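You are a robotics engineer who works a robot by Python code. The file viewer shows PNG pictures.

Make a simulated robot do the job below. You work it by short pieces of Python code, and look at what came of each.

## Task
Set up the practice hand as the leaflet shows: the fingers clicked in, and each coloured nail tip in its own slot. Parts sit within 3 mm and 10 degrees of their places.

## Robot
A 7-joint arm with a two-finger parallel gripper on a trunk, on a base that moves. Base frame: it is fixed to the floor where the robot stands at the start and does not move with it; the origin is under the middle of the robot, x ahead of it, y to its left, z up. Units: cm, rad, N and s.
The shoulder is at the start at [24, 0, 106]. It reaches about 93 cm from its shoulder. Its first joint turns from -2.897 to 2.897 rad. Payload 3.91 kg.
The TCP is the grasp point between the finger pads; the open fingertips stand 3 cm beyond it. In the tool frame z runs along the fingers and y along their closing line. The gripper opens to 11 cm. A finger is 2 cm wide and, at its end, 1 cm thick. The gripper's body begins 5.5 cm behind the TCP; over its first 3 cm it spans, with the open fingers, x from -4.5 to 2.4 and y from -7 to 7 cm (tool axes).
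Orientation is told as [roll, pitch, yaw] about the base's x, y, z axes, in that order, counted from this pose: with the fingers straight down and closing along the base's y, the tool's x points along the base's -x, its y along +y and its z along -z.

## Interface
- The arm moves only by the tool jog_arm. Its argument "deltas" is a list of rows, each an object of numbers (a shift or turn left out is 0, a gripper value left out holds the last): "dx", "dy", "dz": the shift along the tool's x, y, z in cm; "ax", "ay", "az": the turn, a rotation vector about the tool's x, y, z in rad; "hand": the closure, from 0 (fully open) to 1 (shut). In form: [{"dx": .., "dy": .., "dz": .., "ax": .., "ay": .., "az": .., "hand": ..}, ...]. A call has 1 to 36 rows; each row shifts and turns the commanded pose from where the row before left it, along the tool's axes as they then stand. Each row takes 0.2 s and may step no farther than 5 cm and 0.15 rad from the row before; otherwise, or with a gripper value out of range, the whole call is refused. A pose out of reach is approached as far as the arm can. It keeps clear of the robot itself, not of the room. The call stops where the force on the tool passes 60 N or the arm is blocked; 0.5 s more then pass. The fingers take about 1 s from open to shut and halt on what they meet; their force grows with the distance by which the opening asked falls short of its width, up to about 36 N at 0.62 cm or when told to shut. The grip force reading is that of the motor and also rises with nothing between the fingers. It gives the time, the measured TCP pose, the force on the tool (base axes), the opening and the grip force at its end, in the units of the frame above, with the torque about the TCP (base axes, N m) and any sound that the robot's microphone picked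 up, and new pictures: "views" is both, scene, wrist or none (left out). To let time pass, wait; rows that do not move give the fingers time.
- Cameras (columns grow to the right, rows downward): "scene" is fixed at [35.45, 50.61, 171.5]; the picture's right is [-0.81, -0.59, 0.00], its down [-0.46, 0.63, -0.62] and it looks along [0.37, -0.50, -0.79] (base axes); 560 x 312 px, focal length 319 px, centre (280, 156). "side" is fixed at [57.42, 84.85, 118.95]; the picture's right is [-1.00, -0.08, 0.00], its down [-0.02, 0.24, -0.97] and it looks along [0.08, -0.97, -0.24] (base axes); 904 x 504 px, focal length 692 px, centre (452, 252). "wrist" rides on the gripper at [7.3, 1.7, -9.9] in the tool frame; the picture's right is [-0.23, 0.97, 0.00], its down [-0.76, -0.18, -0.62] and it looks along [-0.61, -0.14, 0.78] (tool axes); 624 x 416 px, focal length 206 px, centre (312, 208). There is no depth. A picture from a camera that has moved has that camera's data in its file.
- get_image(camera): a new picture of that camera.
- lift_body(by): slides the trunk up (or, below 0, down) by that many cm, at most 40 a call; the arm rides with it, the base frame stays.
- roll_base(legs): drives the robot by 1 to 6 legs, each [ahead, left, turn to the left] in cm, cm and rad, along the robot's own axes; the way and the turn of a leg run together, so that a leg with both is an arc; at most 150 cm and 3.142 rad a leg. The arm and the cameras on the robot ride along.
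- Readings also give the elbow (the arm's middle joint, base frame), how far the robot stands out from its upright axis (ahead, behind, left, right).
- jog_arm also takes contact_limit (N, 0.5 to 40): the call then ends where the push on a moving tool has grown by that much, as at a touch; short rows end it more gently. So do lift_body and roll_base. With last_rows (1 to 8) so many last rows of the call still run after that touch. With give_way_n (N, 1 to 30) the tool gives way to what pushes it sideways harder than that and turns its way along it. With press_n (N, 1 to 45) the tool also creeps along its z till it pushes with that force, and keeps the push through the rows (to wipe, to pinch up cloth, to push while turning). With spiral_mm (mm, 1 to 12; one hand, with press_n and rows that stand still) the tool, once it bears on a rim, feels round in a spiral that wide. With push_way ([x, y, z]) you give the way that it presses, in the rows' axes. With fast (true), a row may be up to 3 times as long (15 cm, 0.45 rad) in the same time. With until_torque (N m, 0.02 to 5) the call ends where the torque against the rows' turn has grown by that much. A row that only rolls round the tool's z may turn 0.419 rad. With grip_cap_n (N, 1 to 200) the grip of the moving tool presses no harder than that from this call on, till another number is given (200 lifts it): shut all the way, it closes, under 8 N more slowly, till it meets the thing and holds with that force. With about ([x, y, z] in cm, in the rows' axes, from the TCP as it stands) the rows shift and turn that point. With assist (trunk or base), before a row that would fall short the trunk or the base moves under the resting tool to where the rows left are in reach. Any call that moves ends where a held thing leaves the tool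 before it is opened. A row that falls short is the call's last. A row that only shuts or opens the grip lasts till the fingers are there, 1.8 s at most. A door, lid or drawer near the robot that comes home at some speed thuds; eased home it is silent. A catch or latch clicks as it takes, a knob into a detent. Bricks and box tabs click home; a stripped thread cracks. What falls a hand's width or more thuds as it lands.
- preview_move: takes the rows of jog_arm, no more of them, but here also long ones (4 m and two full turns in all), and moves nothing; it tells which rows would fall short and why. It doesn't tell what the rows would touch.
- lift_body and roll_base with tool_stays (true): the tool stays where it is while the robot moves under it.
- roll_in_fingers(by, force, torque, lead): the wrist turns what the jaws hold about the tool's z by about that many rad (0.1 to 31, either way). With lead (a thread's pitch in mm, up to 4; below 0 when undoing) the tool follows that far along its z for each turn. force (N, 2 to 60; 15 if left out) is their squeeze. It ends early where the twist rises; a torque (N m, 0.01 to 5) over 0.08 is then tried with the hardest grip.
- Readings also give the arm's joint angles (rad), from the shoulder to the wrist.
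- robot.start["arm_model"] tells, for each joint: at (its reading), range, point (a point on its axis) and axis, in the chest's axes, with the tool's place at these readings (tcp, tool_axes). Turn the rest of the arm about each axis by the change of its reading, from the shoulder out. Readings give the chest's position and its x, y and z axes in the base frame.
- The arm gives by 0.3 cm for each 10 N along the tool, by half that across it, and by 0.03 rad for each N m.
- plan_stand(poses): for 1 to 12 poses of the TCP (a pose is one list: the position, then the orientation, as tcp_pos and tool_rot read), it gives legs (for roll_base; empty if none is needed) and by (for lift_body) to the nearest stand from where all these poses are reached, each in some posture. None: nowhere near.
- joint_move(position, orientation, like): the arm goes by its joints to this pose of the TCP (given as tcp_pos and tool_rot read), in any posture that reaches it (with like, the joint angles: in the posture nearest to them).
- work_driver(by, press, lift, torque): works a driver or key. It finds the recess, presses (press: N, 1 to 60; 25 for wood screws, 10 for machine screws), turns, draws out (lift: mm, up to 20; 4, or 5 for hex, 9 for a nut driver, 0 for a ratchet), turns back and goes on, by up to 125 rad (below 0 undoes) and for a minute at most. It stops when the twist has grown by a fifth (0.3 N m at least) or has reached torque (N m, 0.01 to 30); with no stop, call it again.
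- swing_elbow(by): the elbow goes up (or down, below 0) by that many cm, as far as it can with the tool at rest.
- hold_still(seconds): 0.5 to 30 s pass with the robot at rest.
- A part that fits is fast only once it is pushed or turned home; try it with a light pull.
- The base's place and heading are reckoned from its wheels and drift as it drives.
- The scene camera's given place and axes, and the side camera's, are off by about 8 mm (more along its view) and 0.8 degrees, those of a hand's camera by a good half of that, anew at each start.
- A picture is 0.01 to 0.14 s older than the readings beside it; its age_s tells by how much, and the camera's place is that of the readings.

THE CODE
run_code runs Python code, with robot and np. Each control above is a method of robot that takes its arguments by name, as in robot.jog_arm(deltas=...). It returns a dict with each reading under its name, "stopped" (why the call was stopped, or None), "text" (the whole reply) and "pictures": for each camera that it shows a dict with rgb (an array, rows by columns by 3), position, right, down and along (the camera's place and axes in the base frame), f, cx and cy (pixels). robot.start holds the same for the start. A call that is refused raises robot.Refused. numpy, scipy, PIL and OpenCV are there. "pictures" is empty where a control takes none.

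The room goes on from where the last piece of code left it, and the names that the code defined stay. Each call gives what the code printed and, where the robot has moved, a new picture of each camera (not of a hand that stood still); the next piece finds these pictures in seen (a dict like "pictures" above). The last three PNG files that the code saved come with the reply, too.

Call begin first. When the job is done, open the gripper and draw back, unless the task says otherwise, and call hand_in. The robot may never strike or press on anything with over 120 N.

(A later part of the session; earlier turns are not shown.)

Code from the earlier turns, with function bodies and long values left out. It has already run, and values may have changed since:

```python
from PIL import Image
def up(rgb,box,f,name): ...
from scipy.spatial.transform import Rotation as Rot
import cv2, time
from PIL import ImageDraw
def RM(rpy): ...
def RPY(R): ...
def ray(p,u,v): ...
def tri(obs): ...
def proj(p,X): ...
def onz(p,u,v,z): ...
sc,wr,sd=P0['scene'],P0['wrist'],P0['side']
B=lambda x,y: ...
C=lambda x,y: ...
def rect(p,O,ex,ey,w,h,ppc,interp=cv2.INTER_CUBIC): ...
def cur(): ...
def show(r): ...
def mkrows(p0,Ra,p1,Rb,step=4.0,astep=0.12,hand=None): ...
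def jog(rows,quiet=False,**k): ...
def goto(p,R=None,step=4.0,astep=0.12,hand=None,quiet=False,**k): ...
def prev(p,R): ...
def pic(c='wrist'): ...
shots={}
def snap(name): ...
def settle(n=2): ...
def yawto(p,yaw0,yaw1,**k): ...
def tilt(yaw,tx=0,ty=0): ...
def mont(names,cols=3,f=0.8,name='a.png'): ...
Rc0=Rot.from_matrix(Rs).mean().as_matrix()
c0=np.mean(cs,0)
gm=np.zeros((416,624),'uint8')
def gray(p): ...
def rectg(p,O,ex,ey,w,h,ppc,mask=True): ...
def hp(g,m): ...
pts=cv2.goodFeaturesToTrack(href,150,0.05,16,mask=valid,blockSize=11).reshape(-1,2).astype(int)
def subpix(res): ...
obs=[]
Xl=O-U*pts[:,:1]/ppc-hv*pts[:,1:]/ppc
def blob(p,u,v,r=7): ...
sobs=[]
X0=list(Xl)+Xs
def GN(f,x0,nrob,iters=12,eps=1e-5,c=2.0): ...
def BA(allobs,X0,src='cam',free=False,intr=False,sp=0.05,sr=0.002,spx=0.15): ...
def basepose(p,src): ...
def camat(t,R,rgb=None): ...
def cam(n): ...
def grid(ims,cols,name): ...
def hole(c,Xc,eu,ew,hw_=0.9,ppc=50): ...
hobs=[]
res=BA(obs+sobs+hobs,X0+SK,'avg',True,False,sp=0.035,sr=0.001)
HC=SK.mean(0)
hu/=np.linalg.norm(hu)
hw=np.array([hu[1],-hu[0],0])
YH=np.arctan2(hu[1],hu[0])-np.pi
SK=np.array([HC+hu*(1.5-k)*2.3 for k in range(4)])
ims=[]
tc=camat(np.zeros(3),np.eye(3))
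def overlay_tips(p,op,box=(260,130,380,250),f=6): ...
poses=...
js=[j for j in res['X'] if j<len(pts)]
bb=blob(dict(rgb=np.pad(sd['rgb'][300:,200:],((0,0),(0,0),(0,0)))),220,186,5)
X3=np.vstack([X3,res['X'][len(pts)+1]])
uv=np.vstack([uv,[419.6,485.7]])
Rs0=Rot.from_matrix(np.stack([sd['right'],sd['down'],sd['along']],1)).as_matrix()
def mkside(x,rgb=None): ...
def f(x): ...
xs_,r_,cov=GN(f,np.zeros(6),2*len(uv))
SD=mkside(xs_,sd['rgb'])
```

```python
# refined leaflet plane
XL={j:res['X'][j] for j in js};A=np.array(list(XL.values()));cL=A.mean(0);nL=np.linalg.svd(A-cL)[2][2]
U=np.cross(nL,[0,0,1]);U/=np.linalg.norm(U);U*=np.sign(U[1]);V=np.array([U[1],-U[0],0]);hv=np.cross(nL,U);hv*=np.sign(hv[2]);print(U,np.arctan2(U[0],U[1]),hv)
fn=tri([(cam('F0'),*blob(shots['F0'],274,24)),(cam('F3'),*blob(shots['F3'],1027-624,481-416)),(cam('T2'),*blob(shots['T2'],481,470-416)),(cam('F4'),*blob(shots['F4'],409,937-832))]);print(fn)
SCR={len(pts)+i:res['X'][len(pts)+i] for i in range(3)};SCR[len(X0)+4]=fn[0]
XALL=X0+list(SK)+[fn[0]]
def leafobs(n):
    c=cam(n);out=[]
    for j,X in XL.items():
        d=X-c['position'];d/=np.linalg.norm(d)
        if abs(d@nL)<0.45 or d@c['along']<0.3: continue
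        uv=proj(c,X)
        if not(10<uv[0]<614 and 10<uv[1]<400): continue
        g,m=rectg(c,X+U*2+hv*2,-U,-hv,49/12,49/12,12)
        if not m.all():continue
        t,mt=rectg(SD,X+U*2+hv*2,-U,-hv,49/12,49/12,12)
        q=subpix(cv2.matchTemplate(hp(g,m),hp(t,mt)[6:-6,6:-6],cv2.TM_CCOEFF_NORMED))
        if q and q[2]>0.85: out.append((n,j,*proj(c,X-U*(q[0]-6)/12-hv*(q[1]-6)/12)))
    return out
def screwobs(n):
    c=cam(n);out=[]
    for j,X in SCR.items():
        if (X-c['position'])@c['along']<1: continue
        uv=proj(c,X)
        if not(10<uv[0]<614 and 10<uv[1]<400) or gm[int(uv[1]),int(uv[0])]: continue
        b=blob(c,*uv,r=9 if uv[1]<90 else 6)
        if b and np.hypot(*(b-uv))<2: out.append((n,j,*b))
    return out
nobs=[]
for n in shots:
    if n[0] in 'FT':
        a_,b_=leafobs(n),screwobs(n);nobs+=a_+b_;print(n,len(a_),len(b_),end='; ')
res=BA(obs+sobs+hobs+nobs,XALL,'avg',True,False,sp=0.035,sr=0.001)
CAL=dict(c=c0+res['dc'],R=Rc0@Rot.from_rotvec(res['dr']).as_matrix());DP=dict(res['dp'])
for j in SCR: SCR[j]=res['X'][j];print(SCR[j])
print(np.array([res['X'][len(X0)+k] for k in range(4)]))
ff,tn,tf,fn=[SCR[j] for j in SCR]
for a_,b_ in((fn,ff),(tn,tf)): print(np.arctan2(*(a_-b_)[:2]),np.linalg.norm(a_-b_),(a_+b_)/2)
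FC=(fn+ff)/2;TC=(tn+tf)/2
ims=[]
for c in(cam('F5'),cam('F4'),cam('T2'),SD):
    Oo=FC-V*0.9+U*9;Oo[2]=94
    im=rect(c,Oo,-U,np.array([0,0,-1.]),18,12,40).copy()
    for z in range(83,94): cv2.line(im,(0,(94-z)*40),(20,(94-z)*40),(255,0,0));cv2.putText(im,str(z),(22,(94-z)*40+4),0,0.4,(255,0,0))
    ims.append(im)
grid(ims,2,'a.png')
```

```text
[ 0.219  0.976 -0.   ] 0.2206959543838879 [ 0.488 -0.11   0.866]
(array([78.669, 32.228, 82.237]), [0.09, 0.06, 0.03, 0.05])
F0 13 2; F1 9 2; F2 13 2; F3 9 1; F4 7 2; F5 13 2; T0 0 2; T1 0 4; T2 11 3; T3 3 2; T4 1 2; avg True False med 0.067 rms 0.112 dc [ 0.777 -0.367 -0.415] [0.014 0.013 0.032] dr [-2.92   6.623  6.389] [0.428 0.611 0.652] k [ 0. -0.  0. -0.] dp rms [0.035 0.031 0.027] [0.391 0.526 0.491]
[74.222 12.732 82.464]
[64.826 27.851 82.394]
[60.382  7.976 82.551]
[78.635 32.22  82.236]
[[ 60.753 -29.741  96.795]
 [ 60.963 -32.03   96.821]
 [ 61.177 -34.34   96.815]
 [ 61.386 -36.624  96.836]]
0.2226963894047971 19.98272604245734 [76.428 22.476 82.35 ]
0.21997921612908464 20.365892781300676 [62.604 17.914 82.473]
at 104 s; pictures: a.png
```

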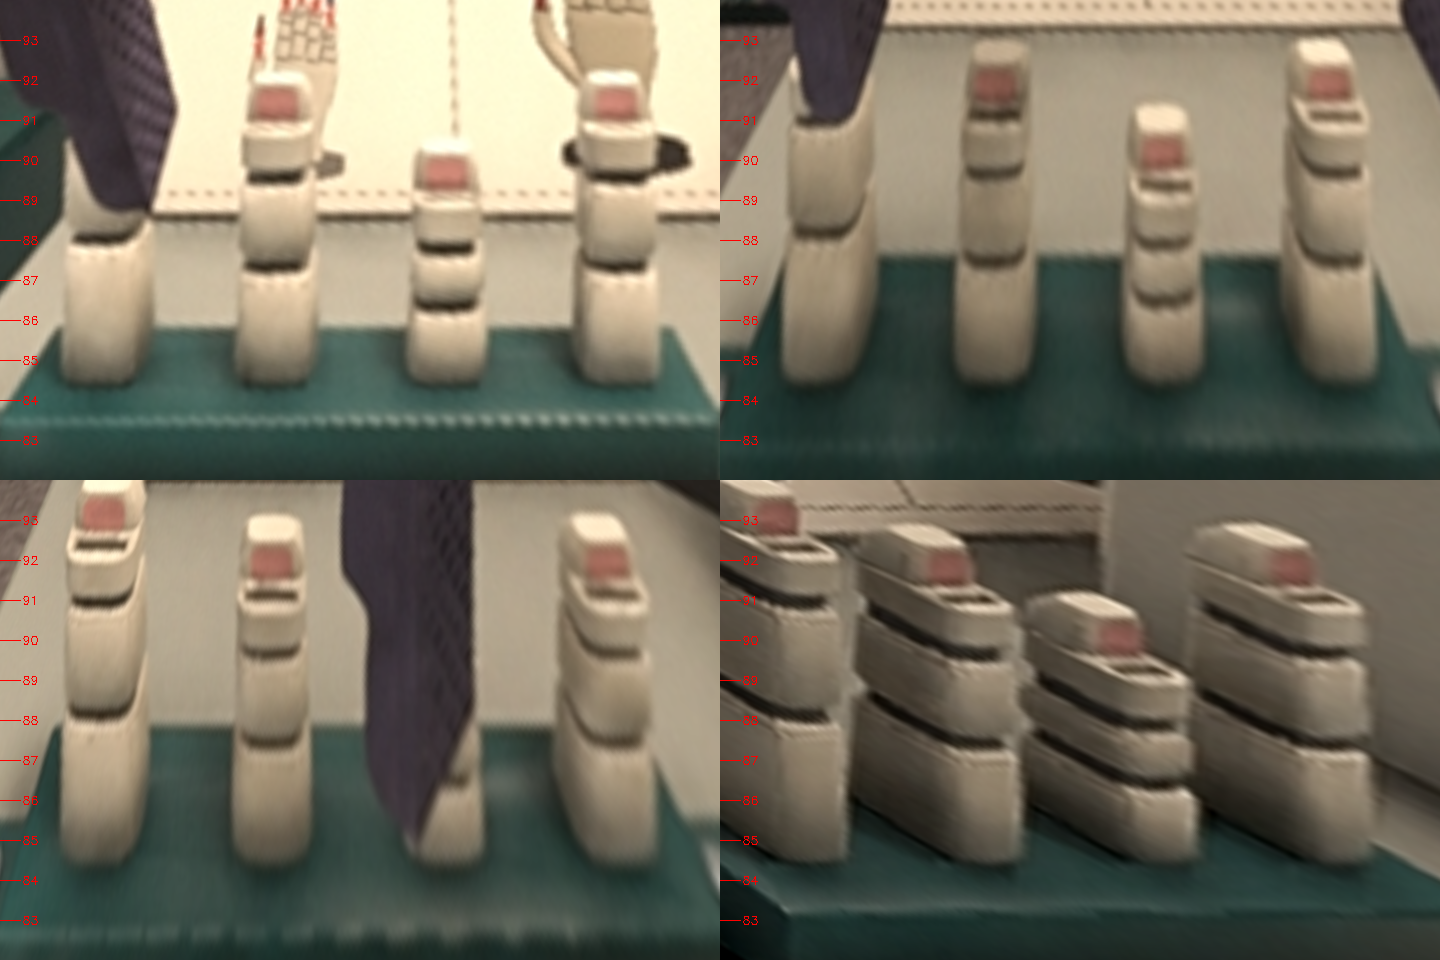

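```python
a_=0.2212;U=np.array([np.sin(a_),np.cos(a_),0]);V=np.array([U[1],-U[0],0]);YR=-np.pi/2-a_
FZ=[92.2,90.9,89.1,90.9];FP=np.array([FC+U*o for o in(6.4,2.13,-2.13,-6.4)]);FP[:,2]=FZ
def tile(c,X,eu,ew,half=1.6,ppc=70,marks=(),label=''):
    im=rect(c,X+eu*half+ew*half,-eu,-ew,2*half,2*half,ppc).copy();n=im.shape[0]
    for t in np.arange(-1.5,1.6,0.5):
        k=int(round((half+t)*ppc));L=14 if t==0 else 6
        cv2.line(im,(k,0),(k,L),(255,0,0));cv2.line(im,(0,k),(L,k),(255,0,0));cv2.line(im,(k,n-L),(k,n),(255,0,0));cv2.line(im,(n-L,k),(n,k),(255,0,0))
    cv2.drawMarker(im,(int(half*ppc),int(half*ppc)),(255,0,0),cv2.MARKER_CROSS,10)
    for (a,b) in marks: cv2.drawMarker(im,(int((half-a)*ppc),int((half-b)*ppc)),(0,0,255),cv2.MARKER_CROSS,8)
    cv2.putText(im,label,(16,24),0,0.45,(255,255,0));return im
ims=[]
for k in range(4):
    sc_=[]
    for n in shots:
        if n[0]=='H':continue
        c=cam(n);d=FP[k]-c['position'];D=np.linalg.norm(d);uv=proj(c,FP[k])
        if d@c['along']>0 and 15<uv[0]<610 and 15<uv[1]<400 and not gm[int(uv[1]),int(uv[0])] and n[0]!='G':
            sc_.append((np.degrees(np.arccos(-d[2]/D))+D*1.5+(30 if d@V<-2 else 0),n,np.degrees(np.arctan2(d@U,-d[2])),np.degrees(np.arctan2(d@V,-d[2]))))
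    for _,n,au,av in sorted(sc_)[:6]: ims.append(tile(cam(n),FP[k],U,V,label='%s %d %d'%(n,au,av)))
grid(ims,6,'a.png')
```

```text
at 104 s; pictures: a.png
```

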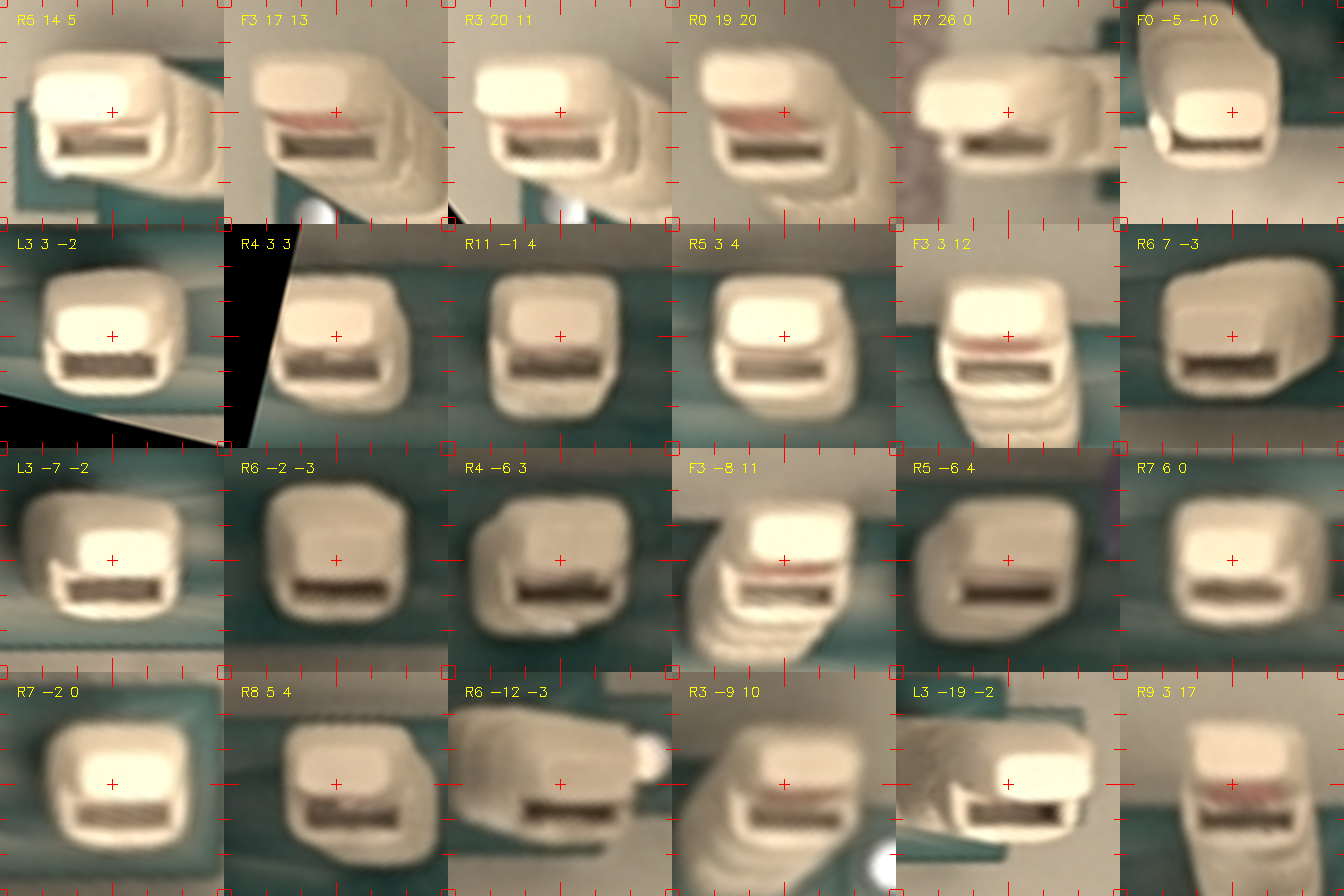

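```python
def slotfit(c,Xc,eu,ew,ppc=60,L=1.3,Wd=0.3):
    g,m=rectg(c,Xc+eu*1.1+ew*0.55,-eu,-ew,2.2,1.1,ppc)
    if not m.all(): return None
    T=np.ones((int(0.6*ppc)+1,int(1.6*ppc)+1),'float32');cy,cx=T.shape[0]//2,T.shape[1]//2
    T[cy-int(Wd/2*ppc):cy+int(Wd/2*ppc)+1,cx-int(L/2*ppc):cx+int(L/2*ppc)+1]=0;T=cv2.GaussianBlur(T,(0,0),3)
    q=subpix(cv2.matchTemplate(g,T,cv2.TM_CCOEFF_NORMED))
    if q is None: return None
    return Xc+eu*(1.1-(q[0]+cx)/ppc)+ew*(0.55-(q[1]+cy)/ppc),q[2]
def slottri(X,eu,ew,ns,vmin=-3,vmax=45,umax=40,th=0.6):
    for it in range(2):
        oo=[];used=[]
        for n in ns:
            c=cam(n);d=X-c['position'];uv=proj(c,X)
            if d@c['along']<0 or not(15<uv[0]<610 and 15<uv[1]<400):continue
            au,av=np.degrees(np.arctan2(d@eu,-d[2])),np.degrees(np.arctan2(d@ew,-d[2]))
            if av<vmin or av>vmax or abs(au)>umax: continue
            q=slotfit(c,X,eu,ew)
            if q and q[1]>th: oo.append((c,*proj(c,q[0])));used.append(n)
        X,e=tri(oo)
    return X,dict(zip(used,e))
FS=[]
for k in range(4):
    X,e=slottri(FP[k]-V*0.45,U,V,[n for n in shots if n[0] in 'RFTL']);FS.append(X);print(X,(X-FC)@U,(X-FC)@V,e)
def est(r):
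    p=dict(r['pictures']['wrist']);p['tcp']=np.array(r['tcp_pos'],float);p['R']=RM(r['tool_rot']);return basepose(p,'avg')
def fine(p,R,tol=0.035,rtol=0.003,n=4,hand=None,verbose=True,step=4.0):
    p=np.array(p,float)
    r=goto(p,R,quiet=True,hand=hand,step=step)
    if r['stopped']: show(r);raise Exception('stopped')
    for i in range(n+1):
        r=jog([{}],quiet=True,views='wrist');t,Rm=est(r);e=p-t;er=Rot.from_matrix(R@Rm.T).as_rotvec()
        if verbose: print('  err',e,er*1000)
        if (np.abs(e).max()<tol and np.abs(er).max()<rtol) or i==n: break
        r=jog(mkrows(t,Rm,p,R),quiet=True)
        if r['stopped']: show(r);raise Exception('stopped')
    return t,Rm
def H_(w): return 1-w/11.0
FU=np.array([6.525,2.175,-2.175,-6.525])
goto([70,20,102],tilt(YR),quiet=True,hand=H_(4.2))
t,R_=fine([*(FC+U*FU[1])[:2],98],tilt(YR),n=6)
```

```text
[77.448 29.015 91.943] 6.603102800709564 -0.4403164776759341 {'R0': 0.02, 'R3': 0.01, 'R5': 0.01, 'R7': 0.05, 'R9': 0.06, 'R10': 0.05, 'F3': 0.01, 'T2': 0.04}
[76.482 24.723 90.66 ] 2.2038001416621382 -0.4405034430400958 {'R0': 0.03, 'R2': 0.04, 'R3': 0.01, 'R5': 0.01, 'R7': 0.03, 'R8': 0.03, 'R9': 0.03, 'R10': 0.02, 'R11': 0.03, 'F3': 0.02, 'F4': 0.01, 'T2': 0.05}
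[75.526 20.44  88.843] -2.1843095973321747 -0.43379249364509287 {'R0': 0.02, 'R1': 0.07, 'R2': 0.03, 'R3': 0.02, 'R4': 0.01, 'R7': 0.02, 'R8': 0.02, 'R9': 0.02, 'R10': 0.03, 'R11': 0.02, 'F3': 0.02, 'F4': 0.03, 'T1': 0.0, 'T3': 0.04}
[74.564 16.143 90.626] -6.587986447957309 -0.4291391329096857 {'R0': 0.02, 'R1': 0.05, 'R2': 0.02, 'R3': 0.01, 'R4': 0.01, 'R7': 0.03, 'R8': 0.02, 'R9': 0.02, 'R10': 0.01, 'R11': 0.03, 'F3': 0.01, 'F4': 0.01, 'T1': 0.02, 'T2': 0.03, 'T3': 0.03, 'T4': 0.03}
  err [-0.174  0.006 -0.161] [ 3.984 -2.209  2.285]
  err [-0.011  0.012  0.028] [-2.024  5.005 -5.213]
  err [-0.062  0.07   0.002] [ 2.391 -1.539  2.379]
  err [ 0.079 -0.113  0.008] [ 1.982 -1.888  3.486]
  err [ 0.054 -0.025 -0.042] [-10.098   0.417  -4.969]
  err [-0.123  0.098 -0.005] [ 2.469 -1.373  3.327]
  err [-0.028 -0.07  -0.021] [ 2.074 -2.644  3.021]
at 111 s; pictures: scene, wrist, side
```

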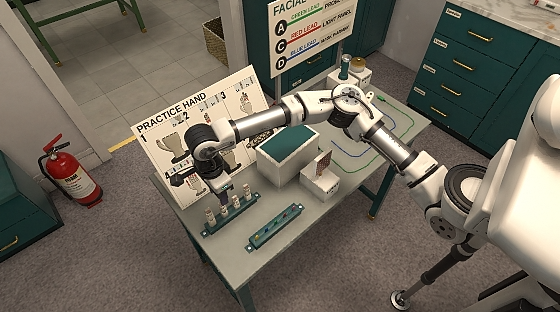

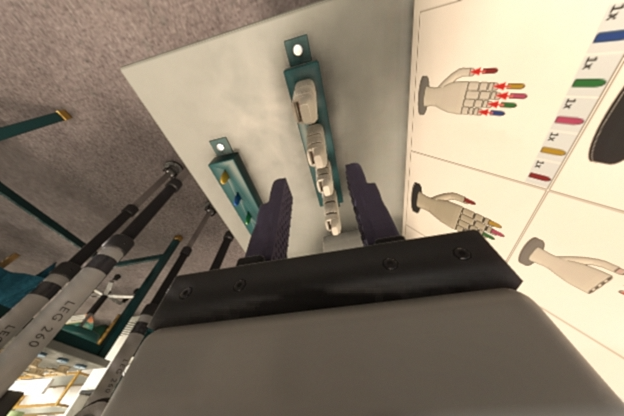

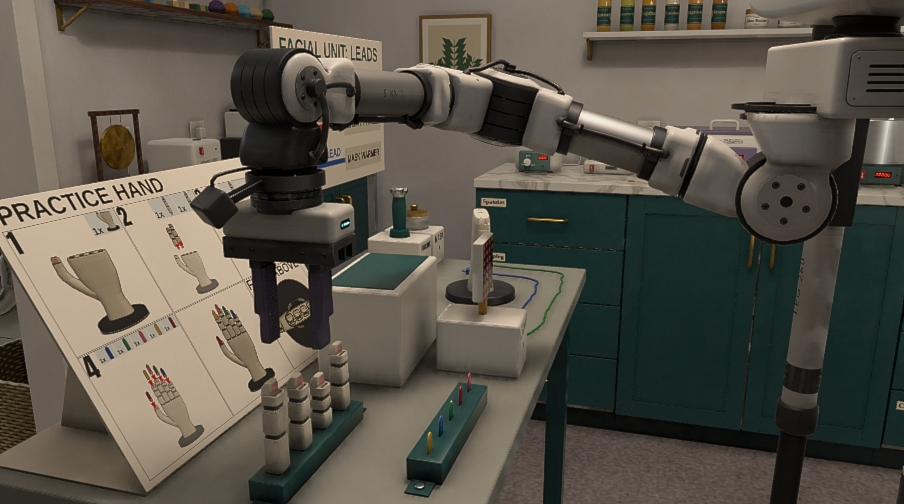

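```python
FU=np.array([6.6,2.2,-2.2,-6.6])
XW=dict(res['X'])
def keep(r,name):
    p=dict(r['pictures']['wrist']);p['tcp']=np.array(r['tcp_pos'],float);p['R']=RM(r['tool_rot']);p['opening']=r['opening'];shots[name]=p;DP.pop(name,None);return p
def locate(n,ob):
    t,R=basepose(shots[n],'avg')
    if len(ob)<2: return t,R
    X=np.array([XW[o[1]] for o in ob]);uv=np.array([o[2:] for o in ob])
    def f(x): return np.concatenate([((proj(camat(t+x[:3],R@Rot.from_rotvec(x[3:]).as_matrix()),X)-uv)/0.15).ravel(),x[:3]/0.035,x[3:]/0.001])
    x,r,cov=GN(f,np.zeros(6),2*len(ob));DP[n]=x
    return t+x[:3],R@Rot.from_rotvec(x[3:]).as_matrix()
def here(name='tmp'):
    r=jog([{}],quiet=True,views='wrist');keep(r,name)
    return locate(name,leafobs(name)+screwobs(name))
t0_,R0_=here();cum=np.zeros(3)
for d in [(0,0,0),(0.05,0,0),(0.05,0,0),(0.1,0,0),(-0.05,0,0),(-0.05,0,0),(-0.1,0,0),(0,0.05,0),(0,0.05,0),(0,0.1,0),(0,-0.05,0),(0,-0.05,0),(0,-0.1,0),(0,0,0.5),(0,0,-0.5)]:
    jog([dict(dx=d[0],dy=d[1],dz=d[2])],quiet=True);cum+=d
    t,R_=here();print(cum,'vis',R0_.T@(t-t0_),'read',R0_.T@(shots['tmp']['tcp']-t0_),Rot.from_matrix(R0_.T@R_).as_rotvec()*1000)
```

```text
[0. 0. 0.] vis [-0.    -0.     0.004] read [-0.003  0.062  0.046] [ 0.058 -0.017  0.029]
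[0.05 0.   0.  ] vis [-0.002  0.001  0.004] read [-0.003  0.062  0.046] [0.063 0.    0.048]
[0.1 0.  0. ] vis [ 0.143 -0.022  0.009] read [ 0.111 -0.067  0.136] [-1.039 -0.386 -0.103]
[0.2 0.  0. ] vis [ 0.144 -0.027  0.012] read [ 0.111 -0.067  0.136] [-1.074 -0.333 -0.179]
[0.15 0.   0.  ] vis [ 0.144 -0.025  0.008] read [ 0.111 -0.067  0.136] [-1.07  -0.324 -0.163]
[0.1 0.  0. ] vis [ 0.144 -0.024  0.009] read [ 0.111 -0.067  0.136] [-1.008 -0.371 -0.148]
[0. 0. 0.] vis [ 0.006 -0.016  0.002] read [0.088 0.01  0.036] [-0.704 -0.041  0.053]
[0.   0.05 0.  ] vis [ 0.005 -0.012 -0.002] read [0.09  0.02  0.036] [-0.727 -0.132  0.072]
[0.  0.1 0. ] vis [ 0.003 -0.011  0.002] read [0.09  0.02  0.036] [-0.699 -0.07   0.118]
[0.  0.2 0. ] vis [ 0.007  0.126 -0.005] read [-0.043  0.112 -0.054] [-0.863  0.03  -0.484]
[0.   0.15 0.  ] vis [ 0.008  0.12  -0.007] read [-0.043  0.112 -0.054] [-0.82   0.062 -0.528]
[0.  0.1 0. ] vis [-0.061  0.064 -0.005] read [-0.009 -0.009  0.006] [-0.544 -0.267  0.107]
[0. 0. 0.] vis [ 0.008 -0.045 -0.015] read [-0.014 -0.121 -0.113] [-1.644  0.124 -0.456]
[0.  0.  0.5] vis [ 0.011 -0.025  0.512] read [0.062 0.028 0.556] [-1.033 -0.921  0.396]
[0. 0. 0.] vis [-0.01  -0.037  0.026] read [ 0.    -0.104 -0.083] [-1.556  0.407 -0.253]
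at 122 s; pictures: scene, wrist, side
```

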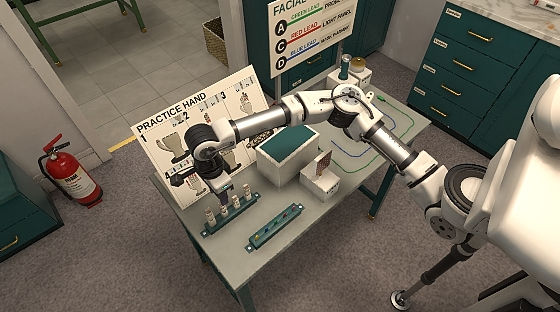

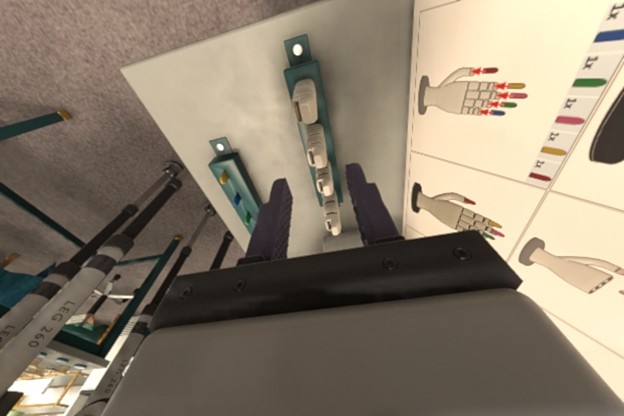

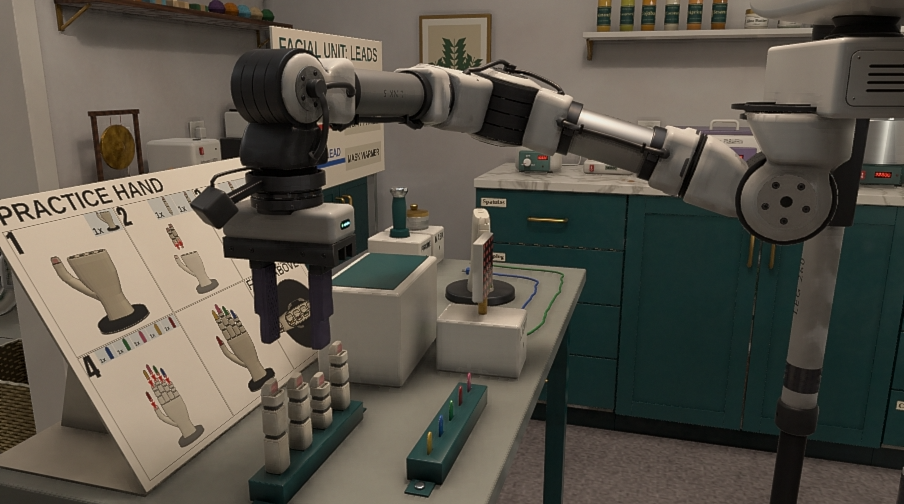

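```python
def rel(dw,Rm=None,step=4.0,hand=None,quiet=True,**k):
    # relative shift in base axes, no turn
    if Rm is None: Rm=cur()[1]
    rows=mkrows(np.zeros(3),Rm,np.array(dw,float),Rm,step,hand=hand)
    return jog(rows,quiet,**k)
def tune(p,R,meas,tip=np.zeros(3),tol=0.035,n=3,lift=0.6,rtol=0.006):
    # brings the tool point 'tip' to p
    p=np.array(p,float)
    for i in range(n+1):
        t,Rm=meas();e=p-(t+Rm@tip);er=Rot.from_matrix(R@Rm.T).as_rotvec();print('  err',e,er*1000)
        if (np.abs(e[:2]).max()<tol and abs(e[2])<0.08 and np.abs(er).max()<rtol) or i==n: break
        Rn=Rot.from_rotvec(er*0.7).as_matrix()@Rm if np.abs(er).max()>=rtol*0.7 else Rm
        tn_=p-Rn@tip
        rows=mkrows(t,Rm,tn_+[0,0,lift],Rn)+[{}]+mkrows(tn_+[0,0,lift],Rn,tn_,Rn)
        r=jog(rows,quiet=True)
        if r['stopped']: show(r);raise Exception('stopped')
    return t,Rm
def fpos(k,z): 
    X=FC+U*FU[k];X[2]=z;return X
t,R_=tune(fpos(1,97),tilt(YR),here)
r=rel([0,0,89.1-t[2]],R_,step=1.0,contact_limit=4,quiet=False)
t,R_=tune(fpos(1,89.1),tilt(YR),here)
ps=pic('side');up(ps['rgb'],(220,280,380,490),5,'a.png');up(shots['tmp']['rgb'],(230,60,400,260),5,'b.png')
```

```text
err [ 0.036 -0.04  -0.999] [ 2.573 -1.111  2.807]
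  err [-0.011  0.043 -0.055] [ 2.92  -1.539  2.927]
  err [ 0.05  -0.042  0.008] [ 3.241 -1.445  2.877]
  err [-0.026  0.07   0.011] [ 2.887 -1.557  2.848]
t 129.3 pos [76.85, 24.57, 89.02] rot [-0.002, -0.002, -1.795] F [-0.3, 0.3, -0.1] T [0.0, 0.02, 0.03] open 4.22 ff 0.0  
  err [-0.052  0.048  0.042] [ 2.17  -2.295  3.004]
  err [-0.043  0.048 -0.017] [ 2.147 -2.379  3.047]
  err [ 0.007 -0.026  0.094] [ 2.961 -2.373  2.833]
  err [ 0.083 -0.018 -0.063] [ 2.315 -1.399  3.253]
at 133 s; pictures: scene, wrist, side, a.png, b.png
```

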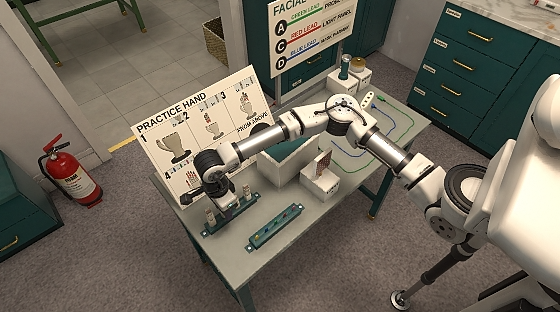

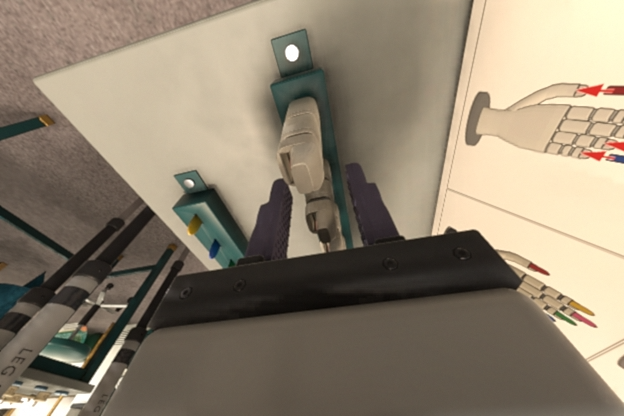

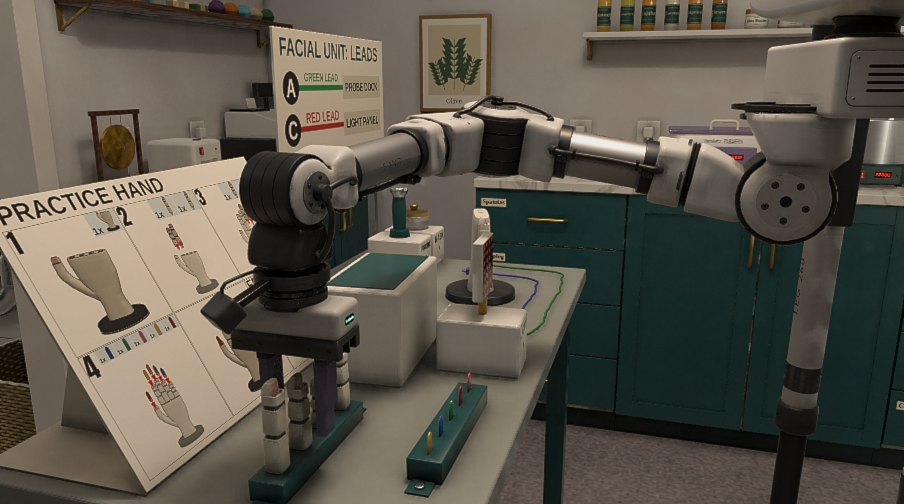

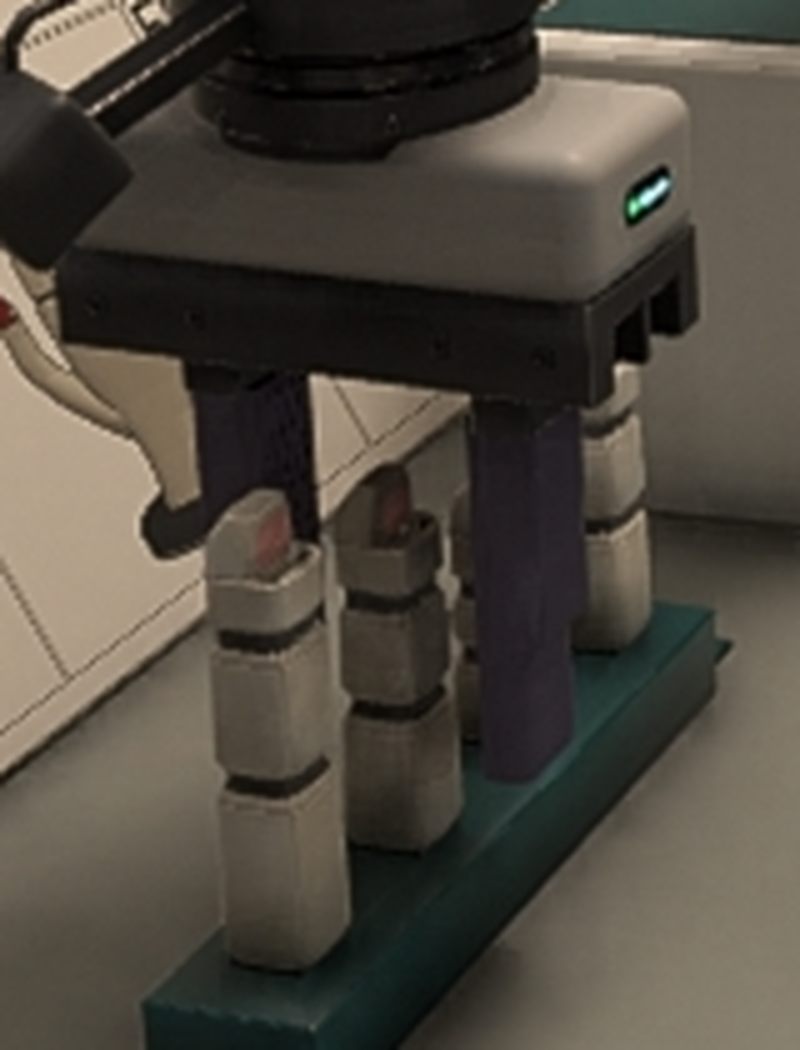

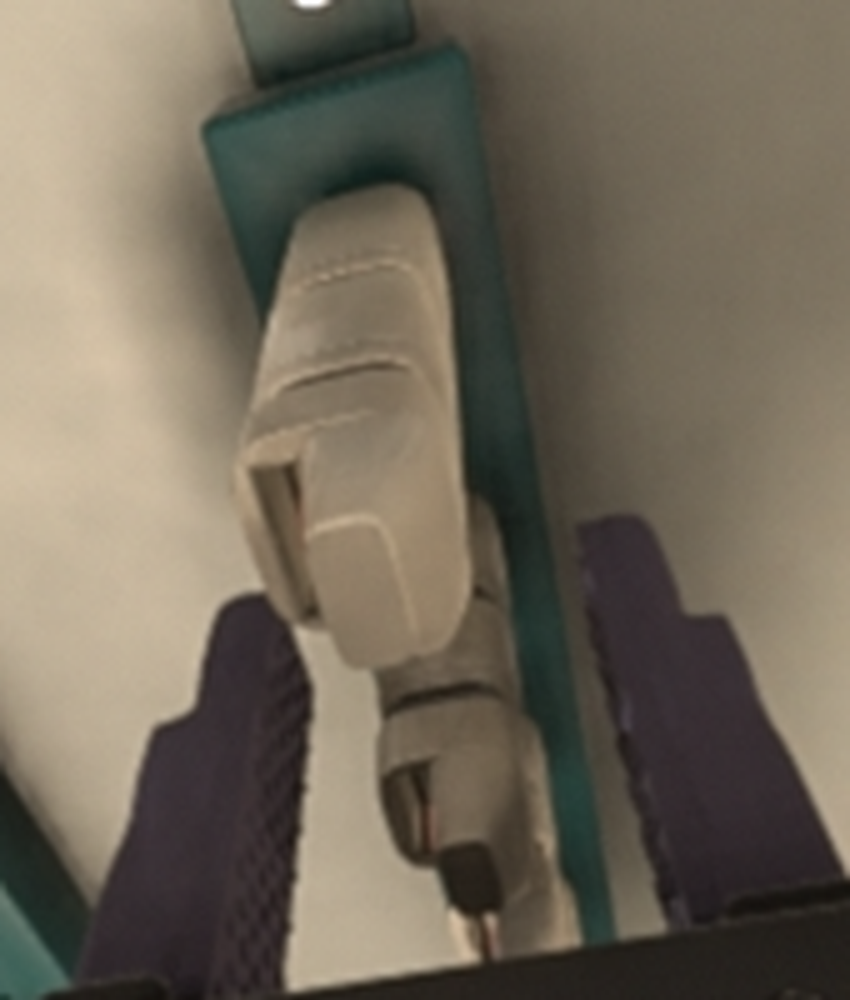

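```python
jog([{'hand':H_(2.5)}],quiet=True)
r=jog([{'hand':1.0}],grip_cap_n=10);r=jog([{}]*3);r=jog([{'hand':1.0}]+[{}]*3,grip_cap_n=200)
tg,Rg=here('grip');print(tg,fpos(1,89.1)-tg)
for i in range(4):
    r=rel([0,0,0.5],Rg,step=0.25,contact_limit=12,quiet=False)
    if r['stopped']:break
```

```text
t 135.6 pos [76.75, 24.77, 89.2] rot [-0.003, -0.003, -1.788] F [-0.1, 0.8, 0.3] T [-0.03, 0.04, 0.0] open 1.76 ff 9.7  
t 136.3 pos [76.75, 24.77, 89.2] rot [-0.001, -0.003, -1.788] F [0.0, -0.1, 0.2] T [0.03, -0.04, 0.0] open 1.76 ff 9.9  
t 137.2 pos [76.75, 24.76, 89.2] rot [-0.001, -0.003, -1.788] F [-0.2, 0.0, 0.1] T [-0.02, -0.01, -0.04] open 1.71 ff 36.5  
[76.839 24.644 89.191] [ 0.072 -0.021 -0.091]
t 138.3 pos [76.77, 24.61, 89.64] rot [-0.001, -0.003, -1.788] F [0.1, -0.1, 0.4] T [-0.02, 0.01, 0.01] open 1.71 ff 36.2  
t 139.0 pos [76.75, 24.55, 90.23] rot [-0.001, -0.003, -1.788] F [-0.5, -0.3, 0.0] T [0.03, -0.05, 0.01] open 1.71 ff 36.1  
t 139.8 pos [76.87, 24.74, 90.66] rot [-0.003, -0.003, -1.788] F [-0.2, -1.5, -0.9] T [-0.01, -0.04, 0.02] open 1.71 ff 35.4  
t 140.5 pos [76.83, 24.58, 91.05] rot [-0.001, -0.003, -1.788] F [1.2, 0.1, -0.5] T [0.02, 0.0, -0.01] open 1.71 ff 35.8
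at 141 s; pictures: scene, wrist, side
```

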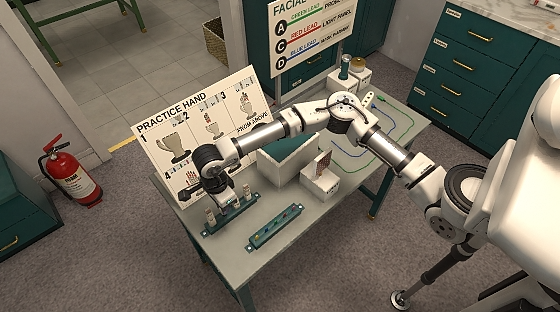

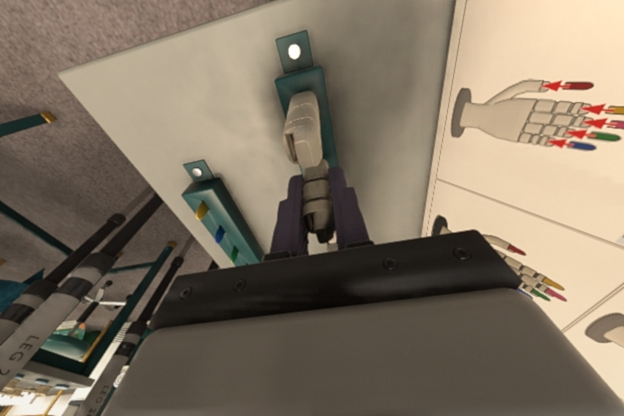

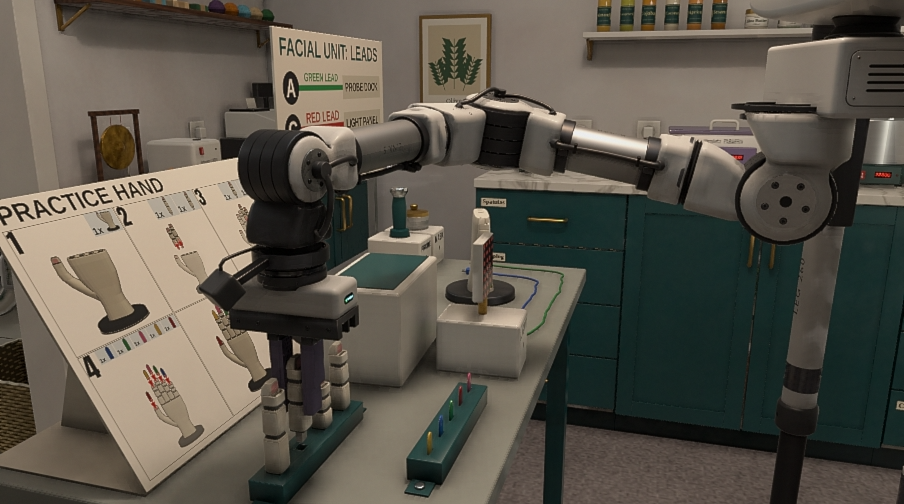

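```python
rel([0,0,3],step=1.0,contact_limit=8,quiet=False);rel([0,0,10])
def sideview(t,Rm,z0=-4,z1=8.5,half=3,ppc=70,nrep=3):
    rgb=np.mean([pic('side')['rgb'].astype(float) for _ in range(nrep)],0);c=mkside(xs_,rgb)
    d=t-c['position'];ex=Rm[:,1] if abs(Rm[:,1]@d)<abs(Rm[:,0]@d) else Rm[:,0]
    sg=np.sign(ex@c['right']);nm=('+' if sg>0 else '-')+('y' if abs(Rm[:,1]@d)<abs(Rm[:,0]@d) else 'x');ex=ex*sg
    im=rect(c,t-ex*half+Rm[:,2]*z0,ex,Rm[:,2],2*half,z1-z0,ppc).copy()
    im=(255*(im/255.)**0.7).astype('uint8')
    for z in range(int(np.ceil(z0)),int(z1)+1):
        y=int((z-z0)*ppc);cv2.line(im,(0,y),(15,y),(255,0,0));cv2.putText(im,str(z),(17,y+4),0,0.45,(255,0,0))
        for xx in(-1,0,1): cv2.circle(im,(int((half+xx)*ppc),y),1,(255,0,0),-1)
    cv2.putText(im,'right='+nm,(60,15),0,0.5,(255,255,0));return im
PV=np.array([62,33,110.]);dv=PV-SD['position'];YV=np.arctan2(dv[1],dv[0]);print(YV)
goto(PV,tilt(YV),quiet=True);t,R_=est(jog([{}],views='wrist'));i1=sideview(t,R_)
goto(PV,tilt(YV+np.pi/2),quiet=True);t,R_=est(jog([{}],views='wrist'));i2=sideview(t,R_)
grid([i1,i2],2,'a.png')
```

```text
t 142.1 pos [76.78, 24.69, 94.09] rot [-0.001, -0.003, -1.788] F [0.3, 0.6, -0.2] T [-0.01, 0.0, -0.02] open 1.71 ff 35.5  
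-1.4877623370505146
t 144.8 pos [61.83, 32.97, 110.05] rot [0.009, -0.001, -1.489] F [0.2, 0.1, 0.7] T [0.02, 0.01, -0.02] open 1.71 ff 36.0  
t 148.4 pos [62.07, 33.12, 109.98] rot [0.001, 0.001, 0.08] F [0.8, -0.5, -0.3] T [0.01, 0.01, -0.01] open 1.71 ff 35.7
at 148 s; pictures: scene, wrist, side, a.png
```

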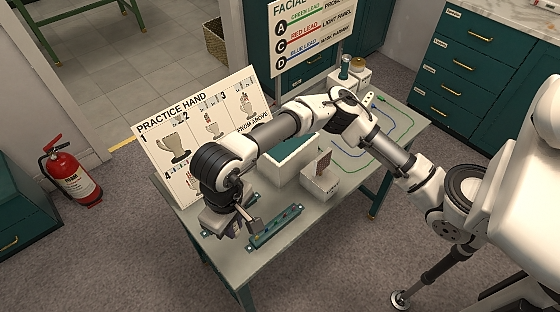

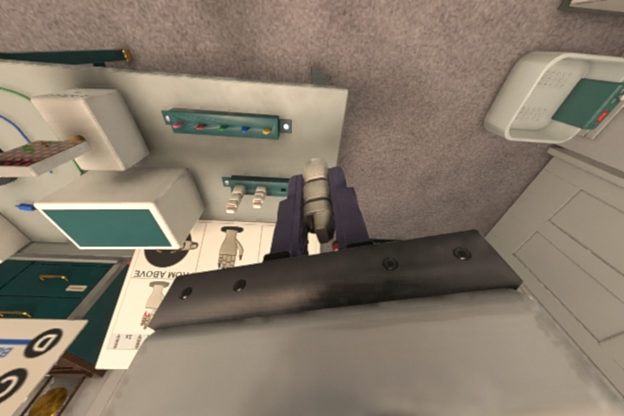

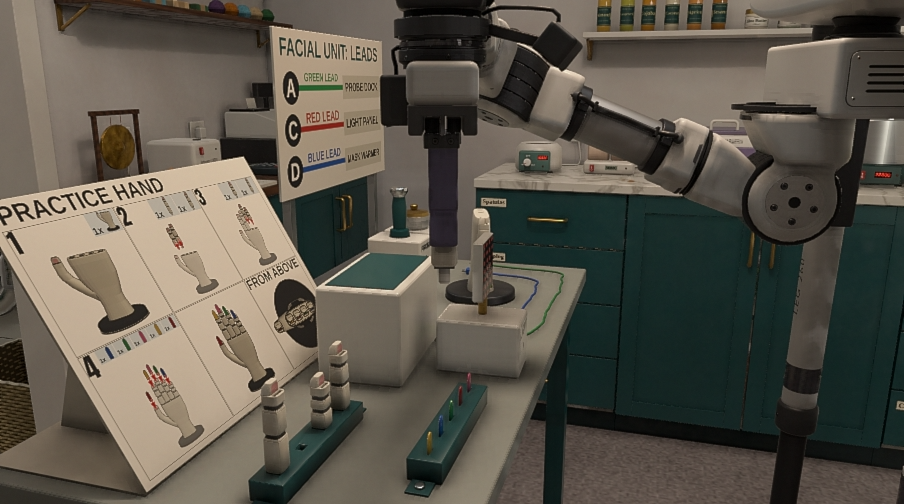

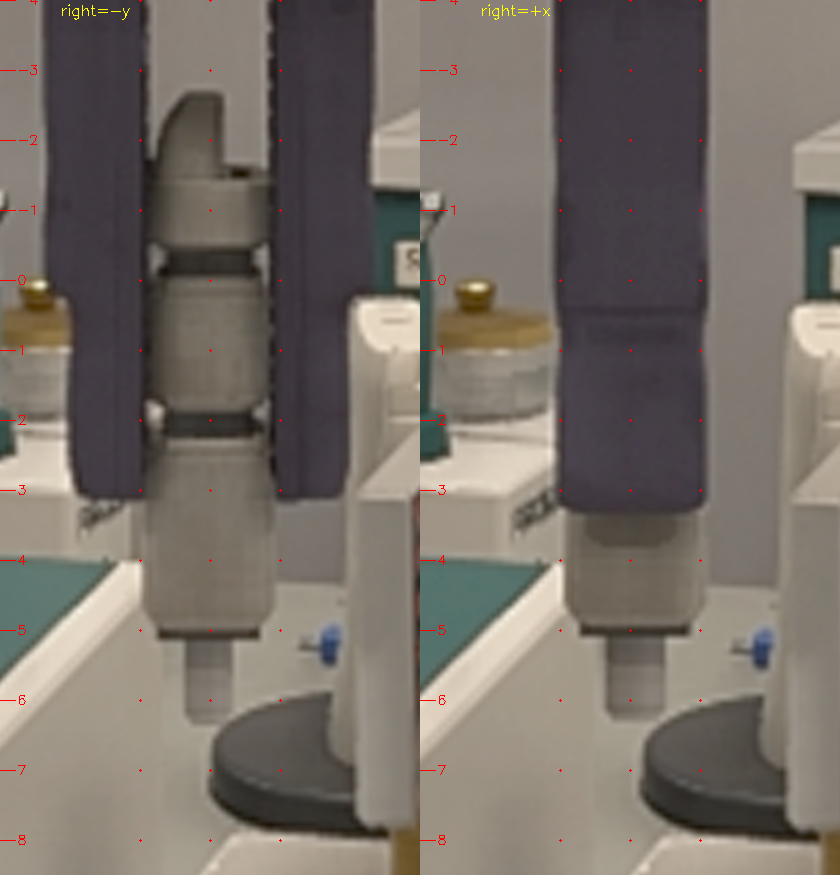

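```python
SK=np.array([res['X'][len(X0)+k] for k in range(4)]);HC=SK.mean(0);SK=np.array([HC+hu*(1.5-k)*2.3 for k in range(4)])
RH=tilt(YH)
goto([64,15,112],RH,quiet=True)
goto([*SK[0][:2],112],RH,quiet=True)
def hereR(name='tmp'):
    r=jog([{}],quiet=True,views='wrist');keep(r,name);return est(r)
PEG=np.array([0.05,0,6.2])
goto(SK[0]+[0,0,1.5]-RH@PEG,RH,step=2,quiet=True)
t,R_=tune(SK[0]+[0,0,0.7],RH,hereR,tip=PEG,tol=0.04,n=2)
def wview(name,marks=(),box=(250,90,380,250),f=6):
    c=cam(name);im=Image.fromarray(np.asarray(c['rgb']).astype('uint8')).crop(box).resize(((box[2]-box[0])*f,(box[3]-box[1])*f),Image.LANCZOS);d=ImageDraw.Draw(im)
    for X in marks:
        u,v=(proj(c,X)-box[:2])*f;d.ellipse([u-2,v-2,u+2,v+2],fill='red')
    return np.array(im)
TS,e=slottri(HC+hu*7.0-hw*0.44+[0,0,0.1],hu,hw,['H%d'%i for i in range(12)],vmin=-8,th=0.5);print(TS,(TS-HC)@hu,(TS-HC)@hw,e)
mk=[SK[0]+hu*a*0.48+hw*b*0.38 for a in(-1,1) for b in(-1,1)]+[TS]
Image.fromarray(wview('tmp',mk)).save('a.png')
```

```text
err [-0.017  0.15  -0.673] [ 4.025  3.285 -0.873]
  err [-0.043  0.067  0.112] [ 3.117  1.93  -1.95 ]
  err [-0.016 -0.22  -0.044] [ 3.337  2.525 -1.744]
[ 59.96  -26.157  96.572] 7.099345214616546 -0.45853315088821883 {'H0': 0.04, 'H1': 0.03, 'H3': 0.03, 'H4': 0.01, 'H5': 0.03, 'H10': 0.05}
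at 159 s; pictures: scene, wrist, side, a.png
```

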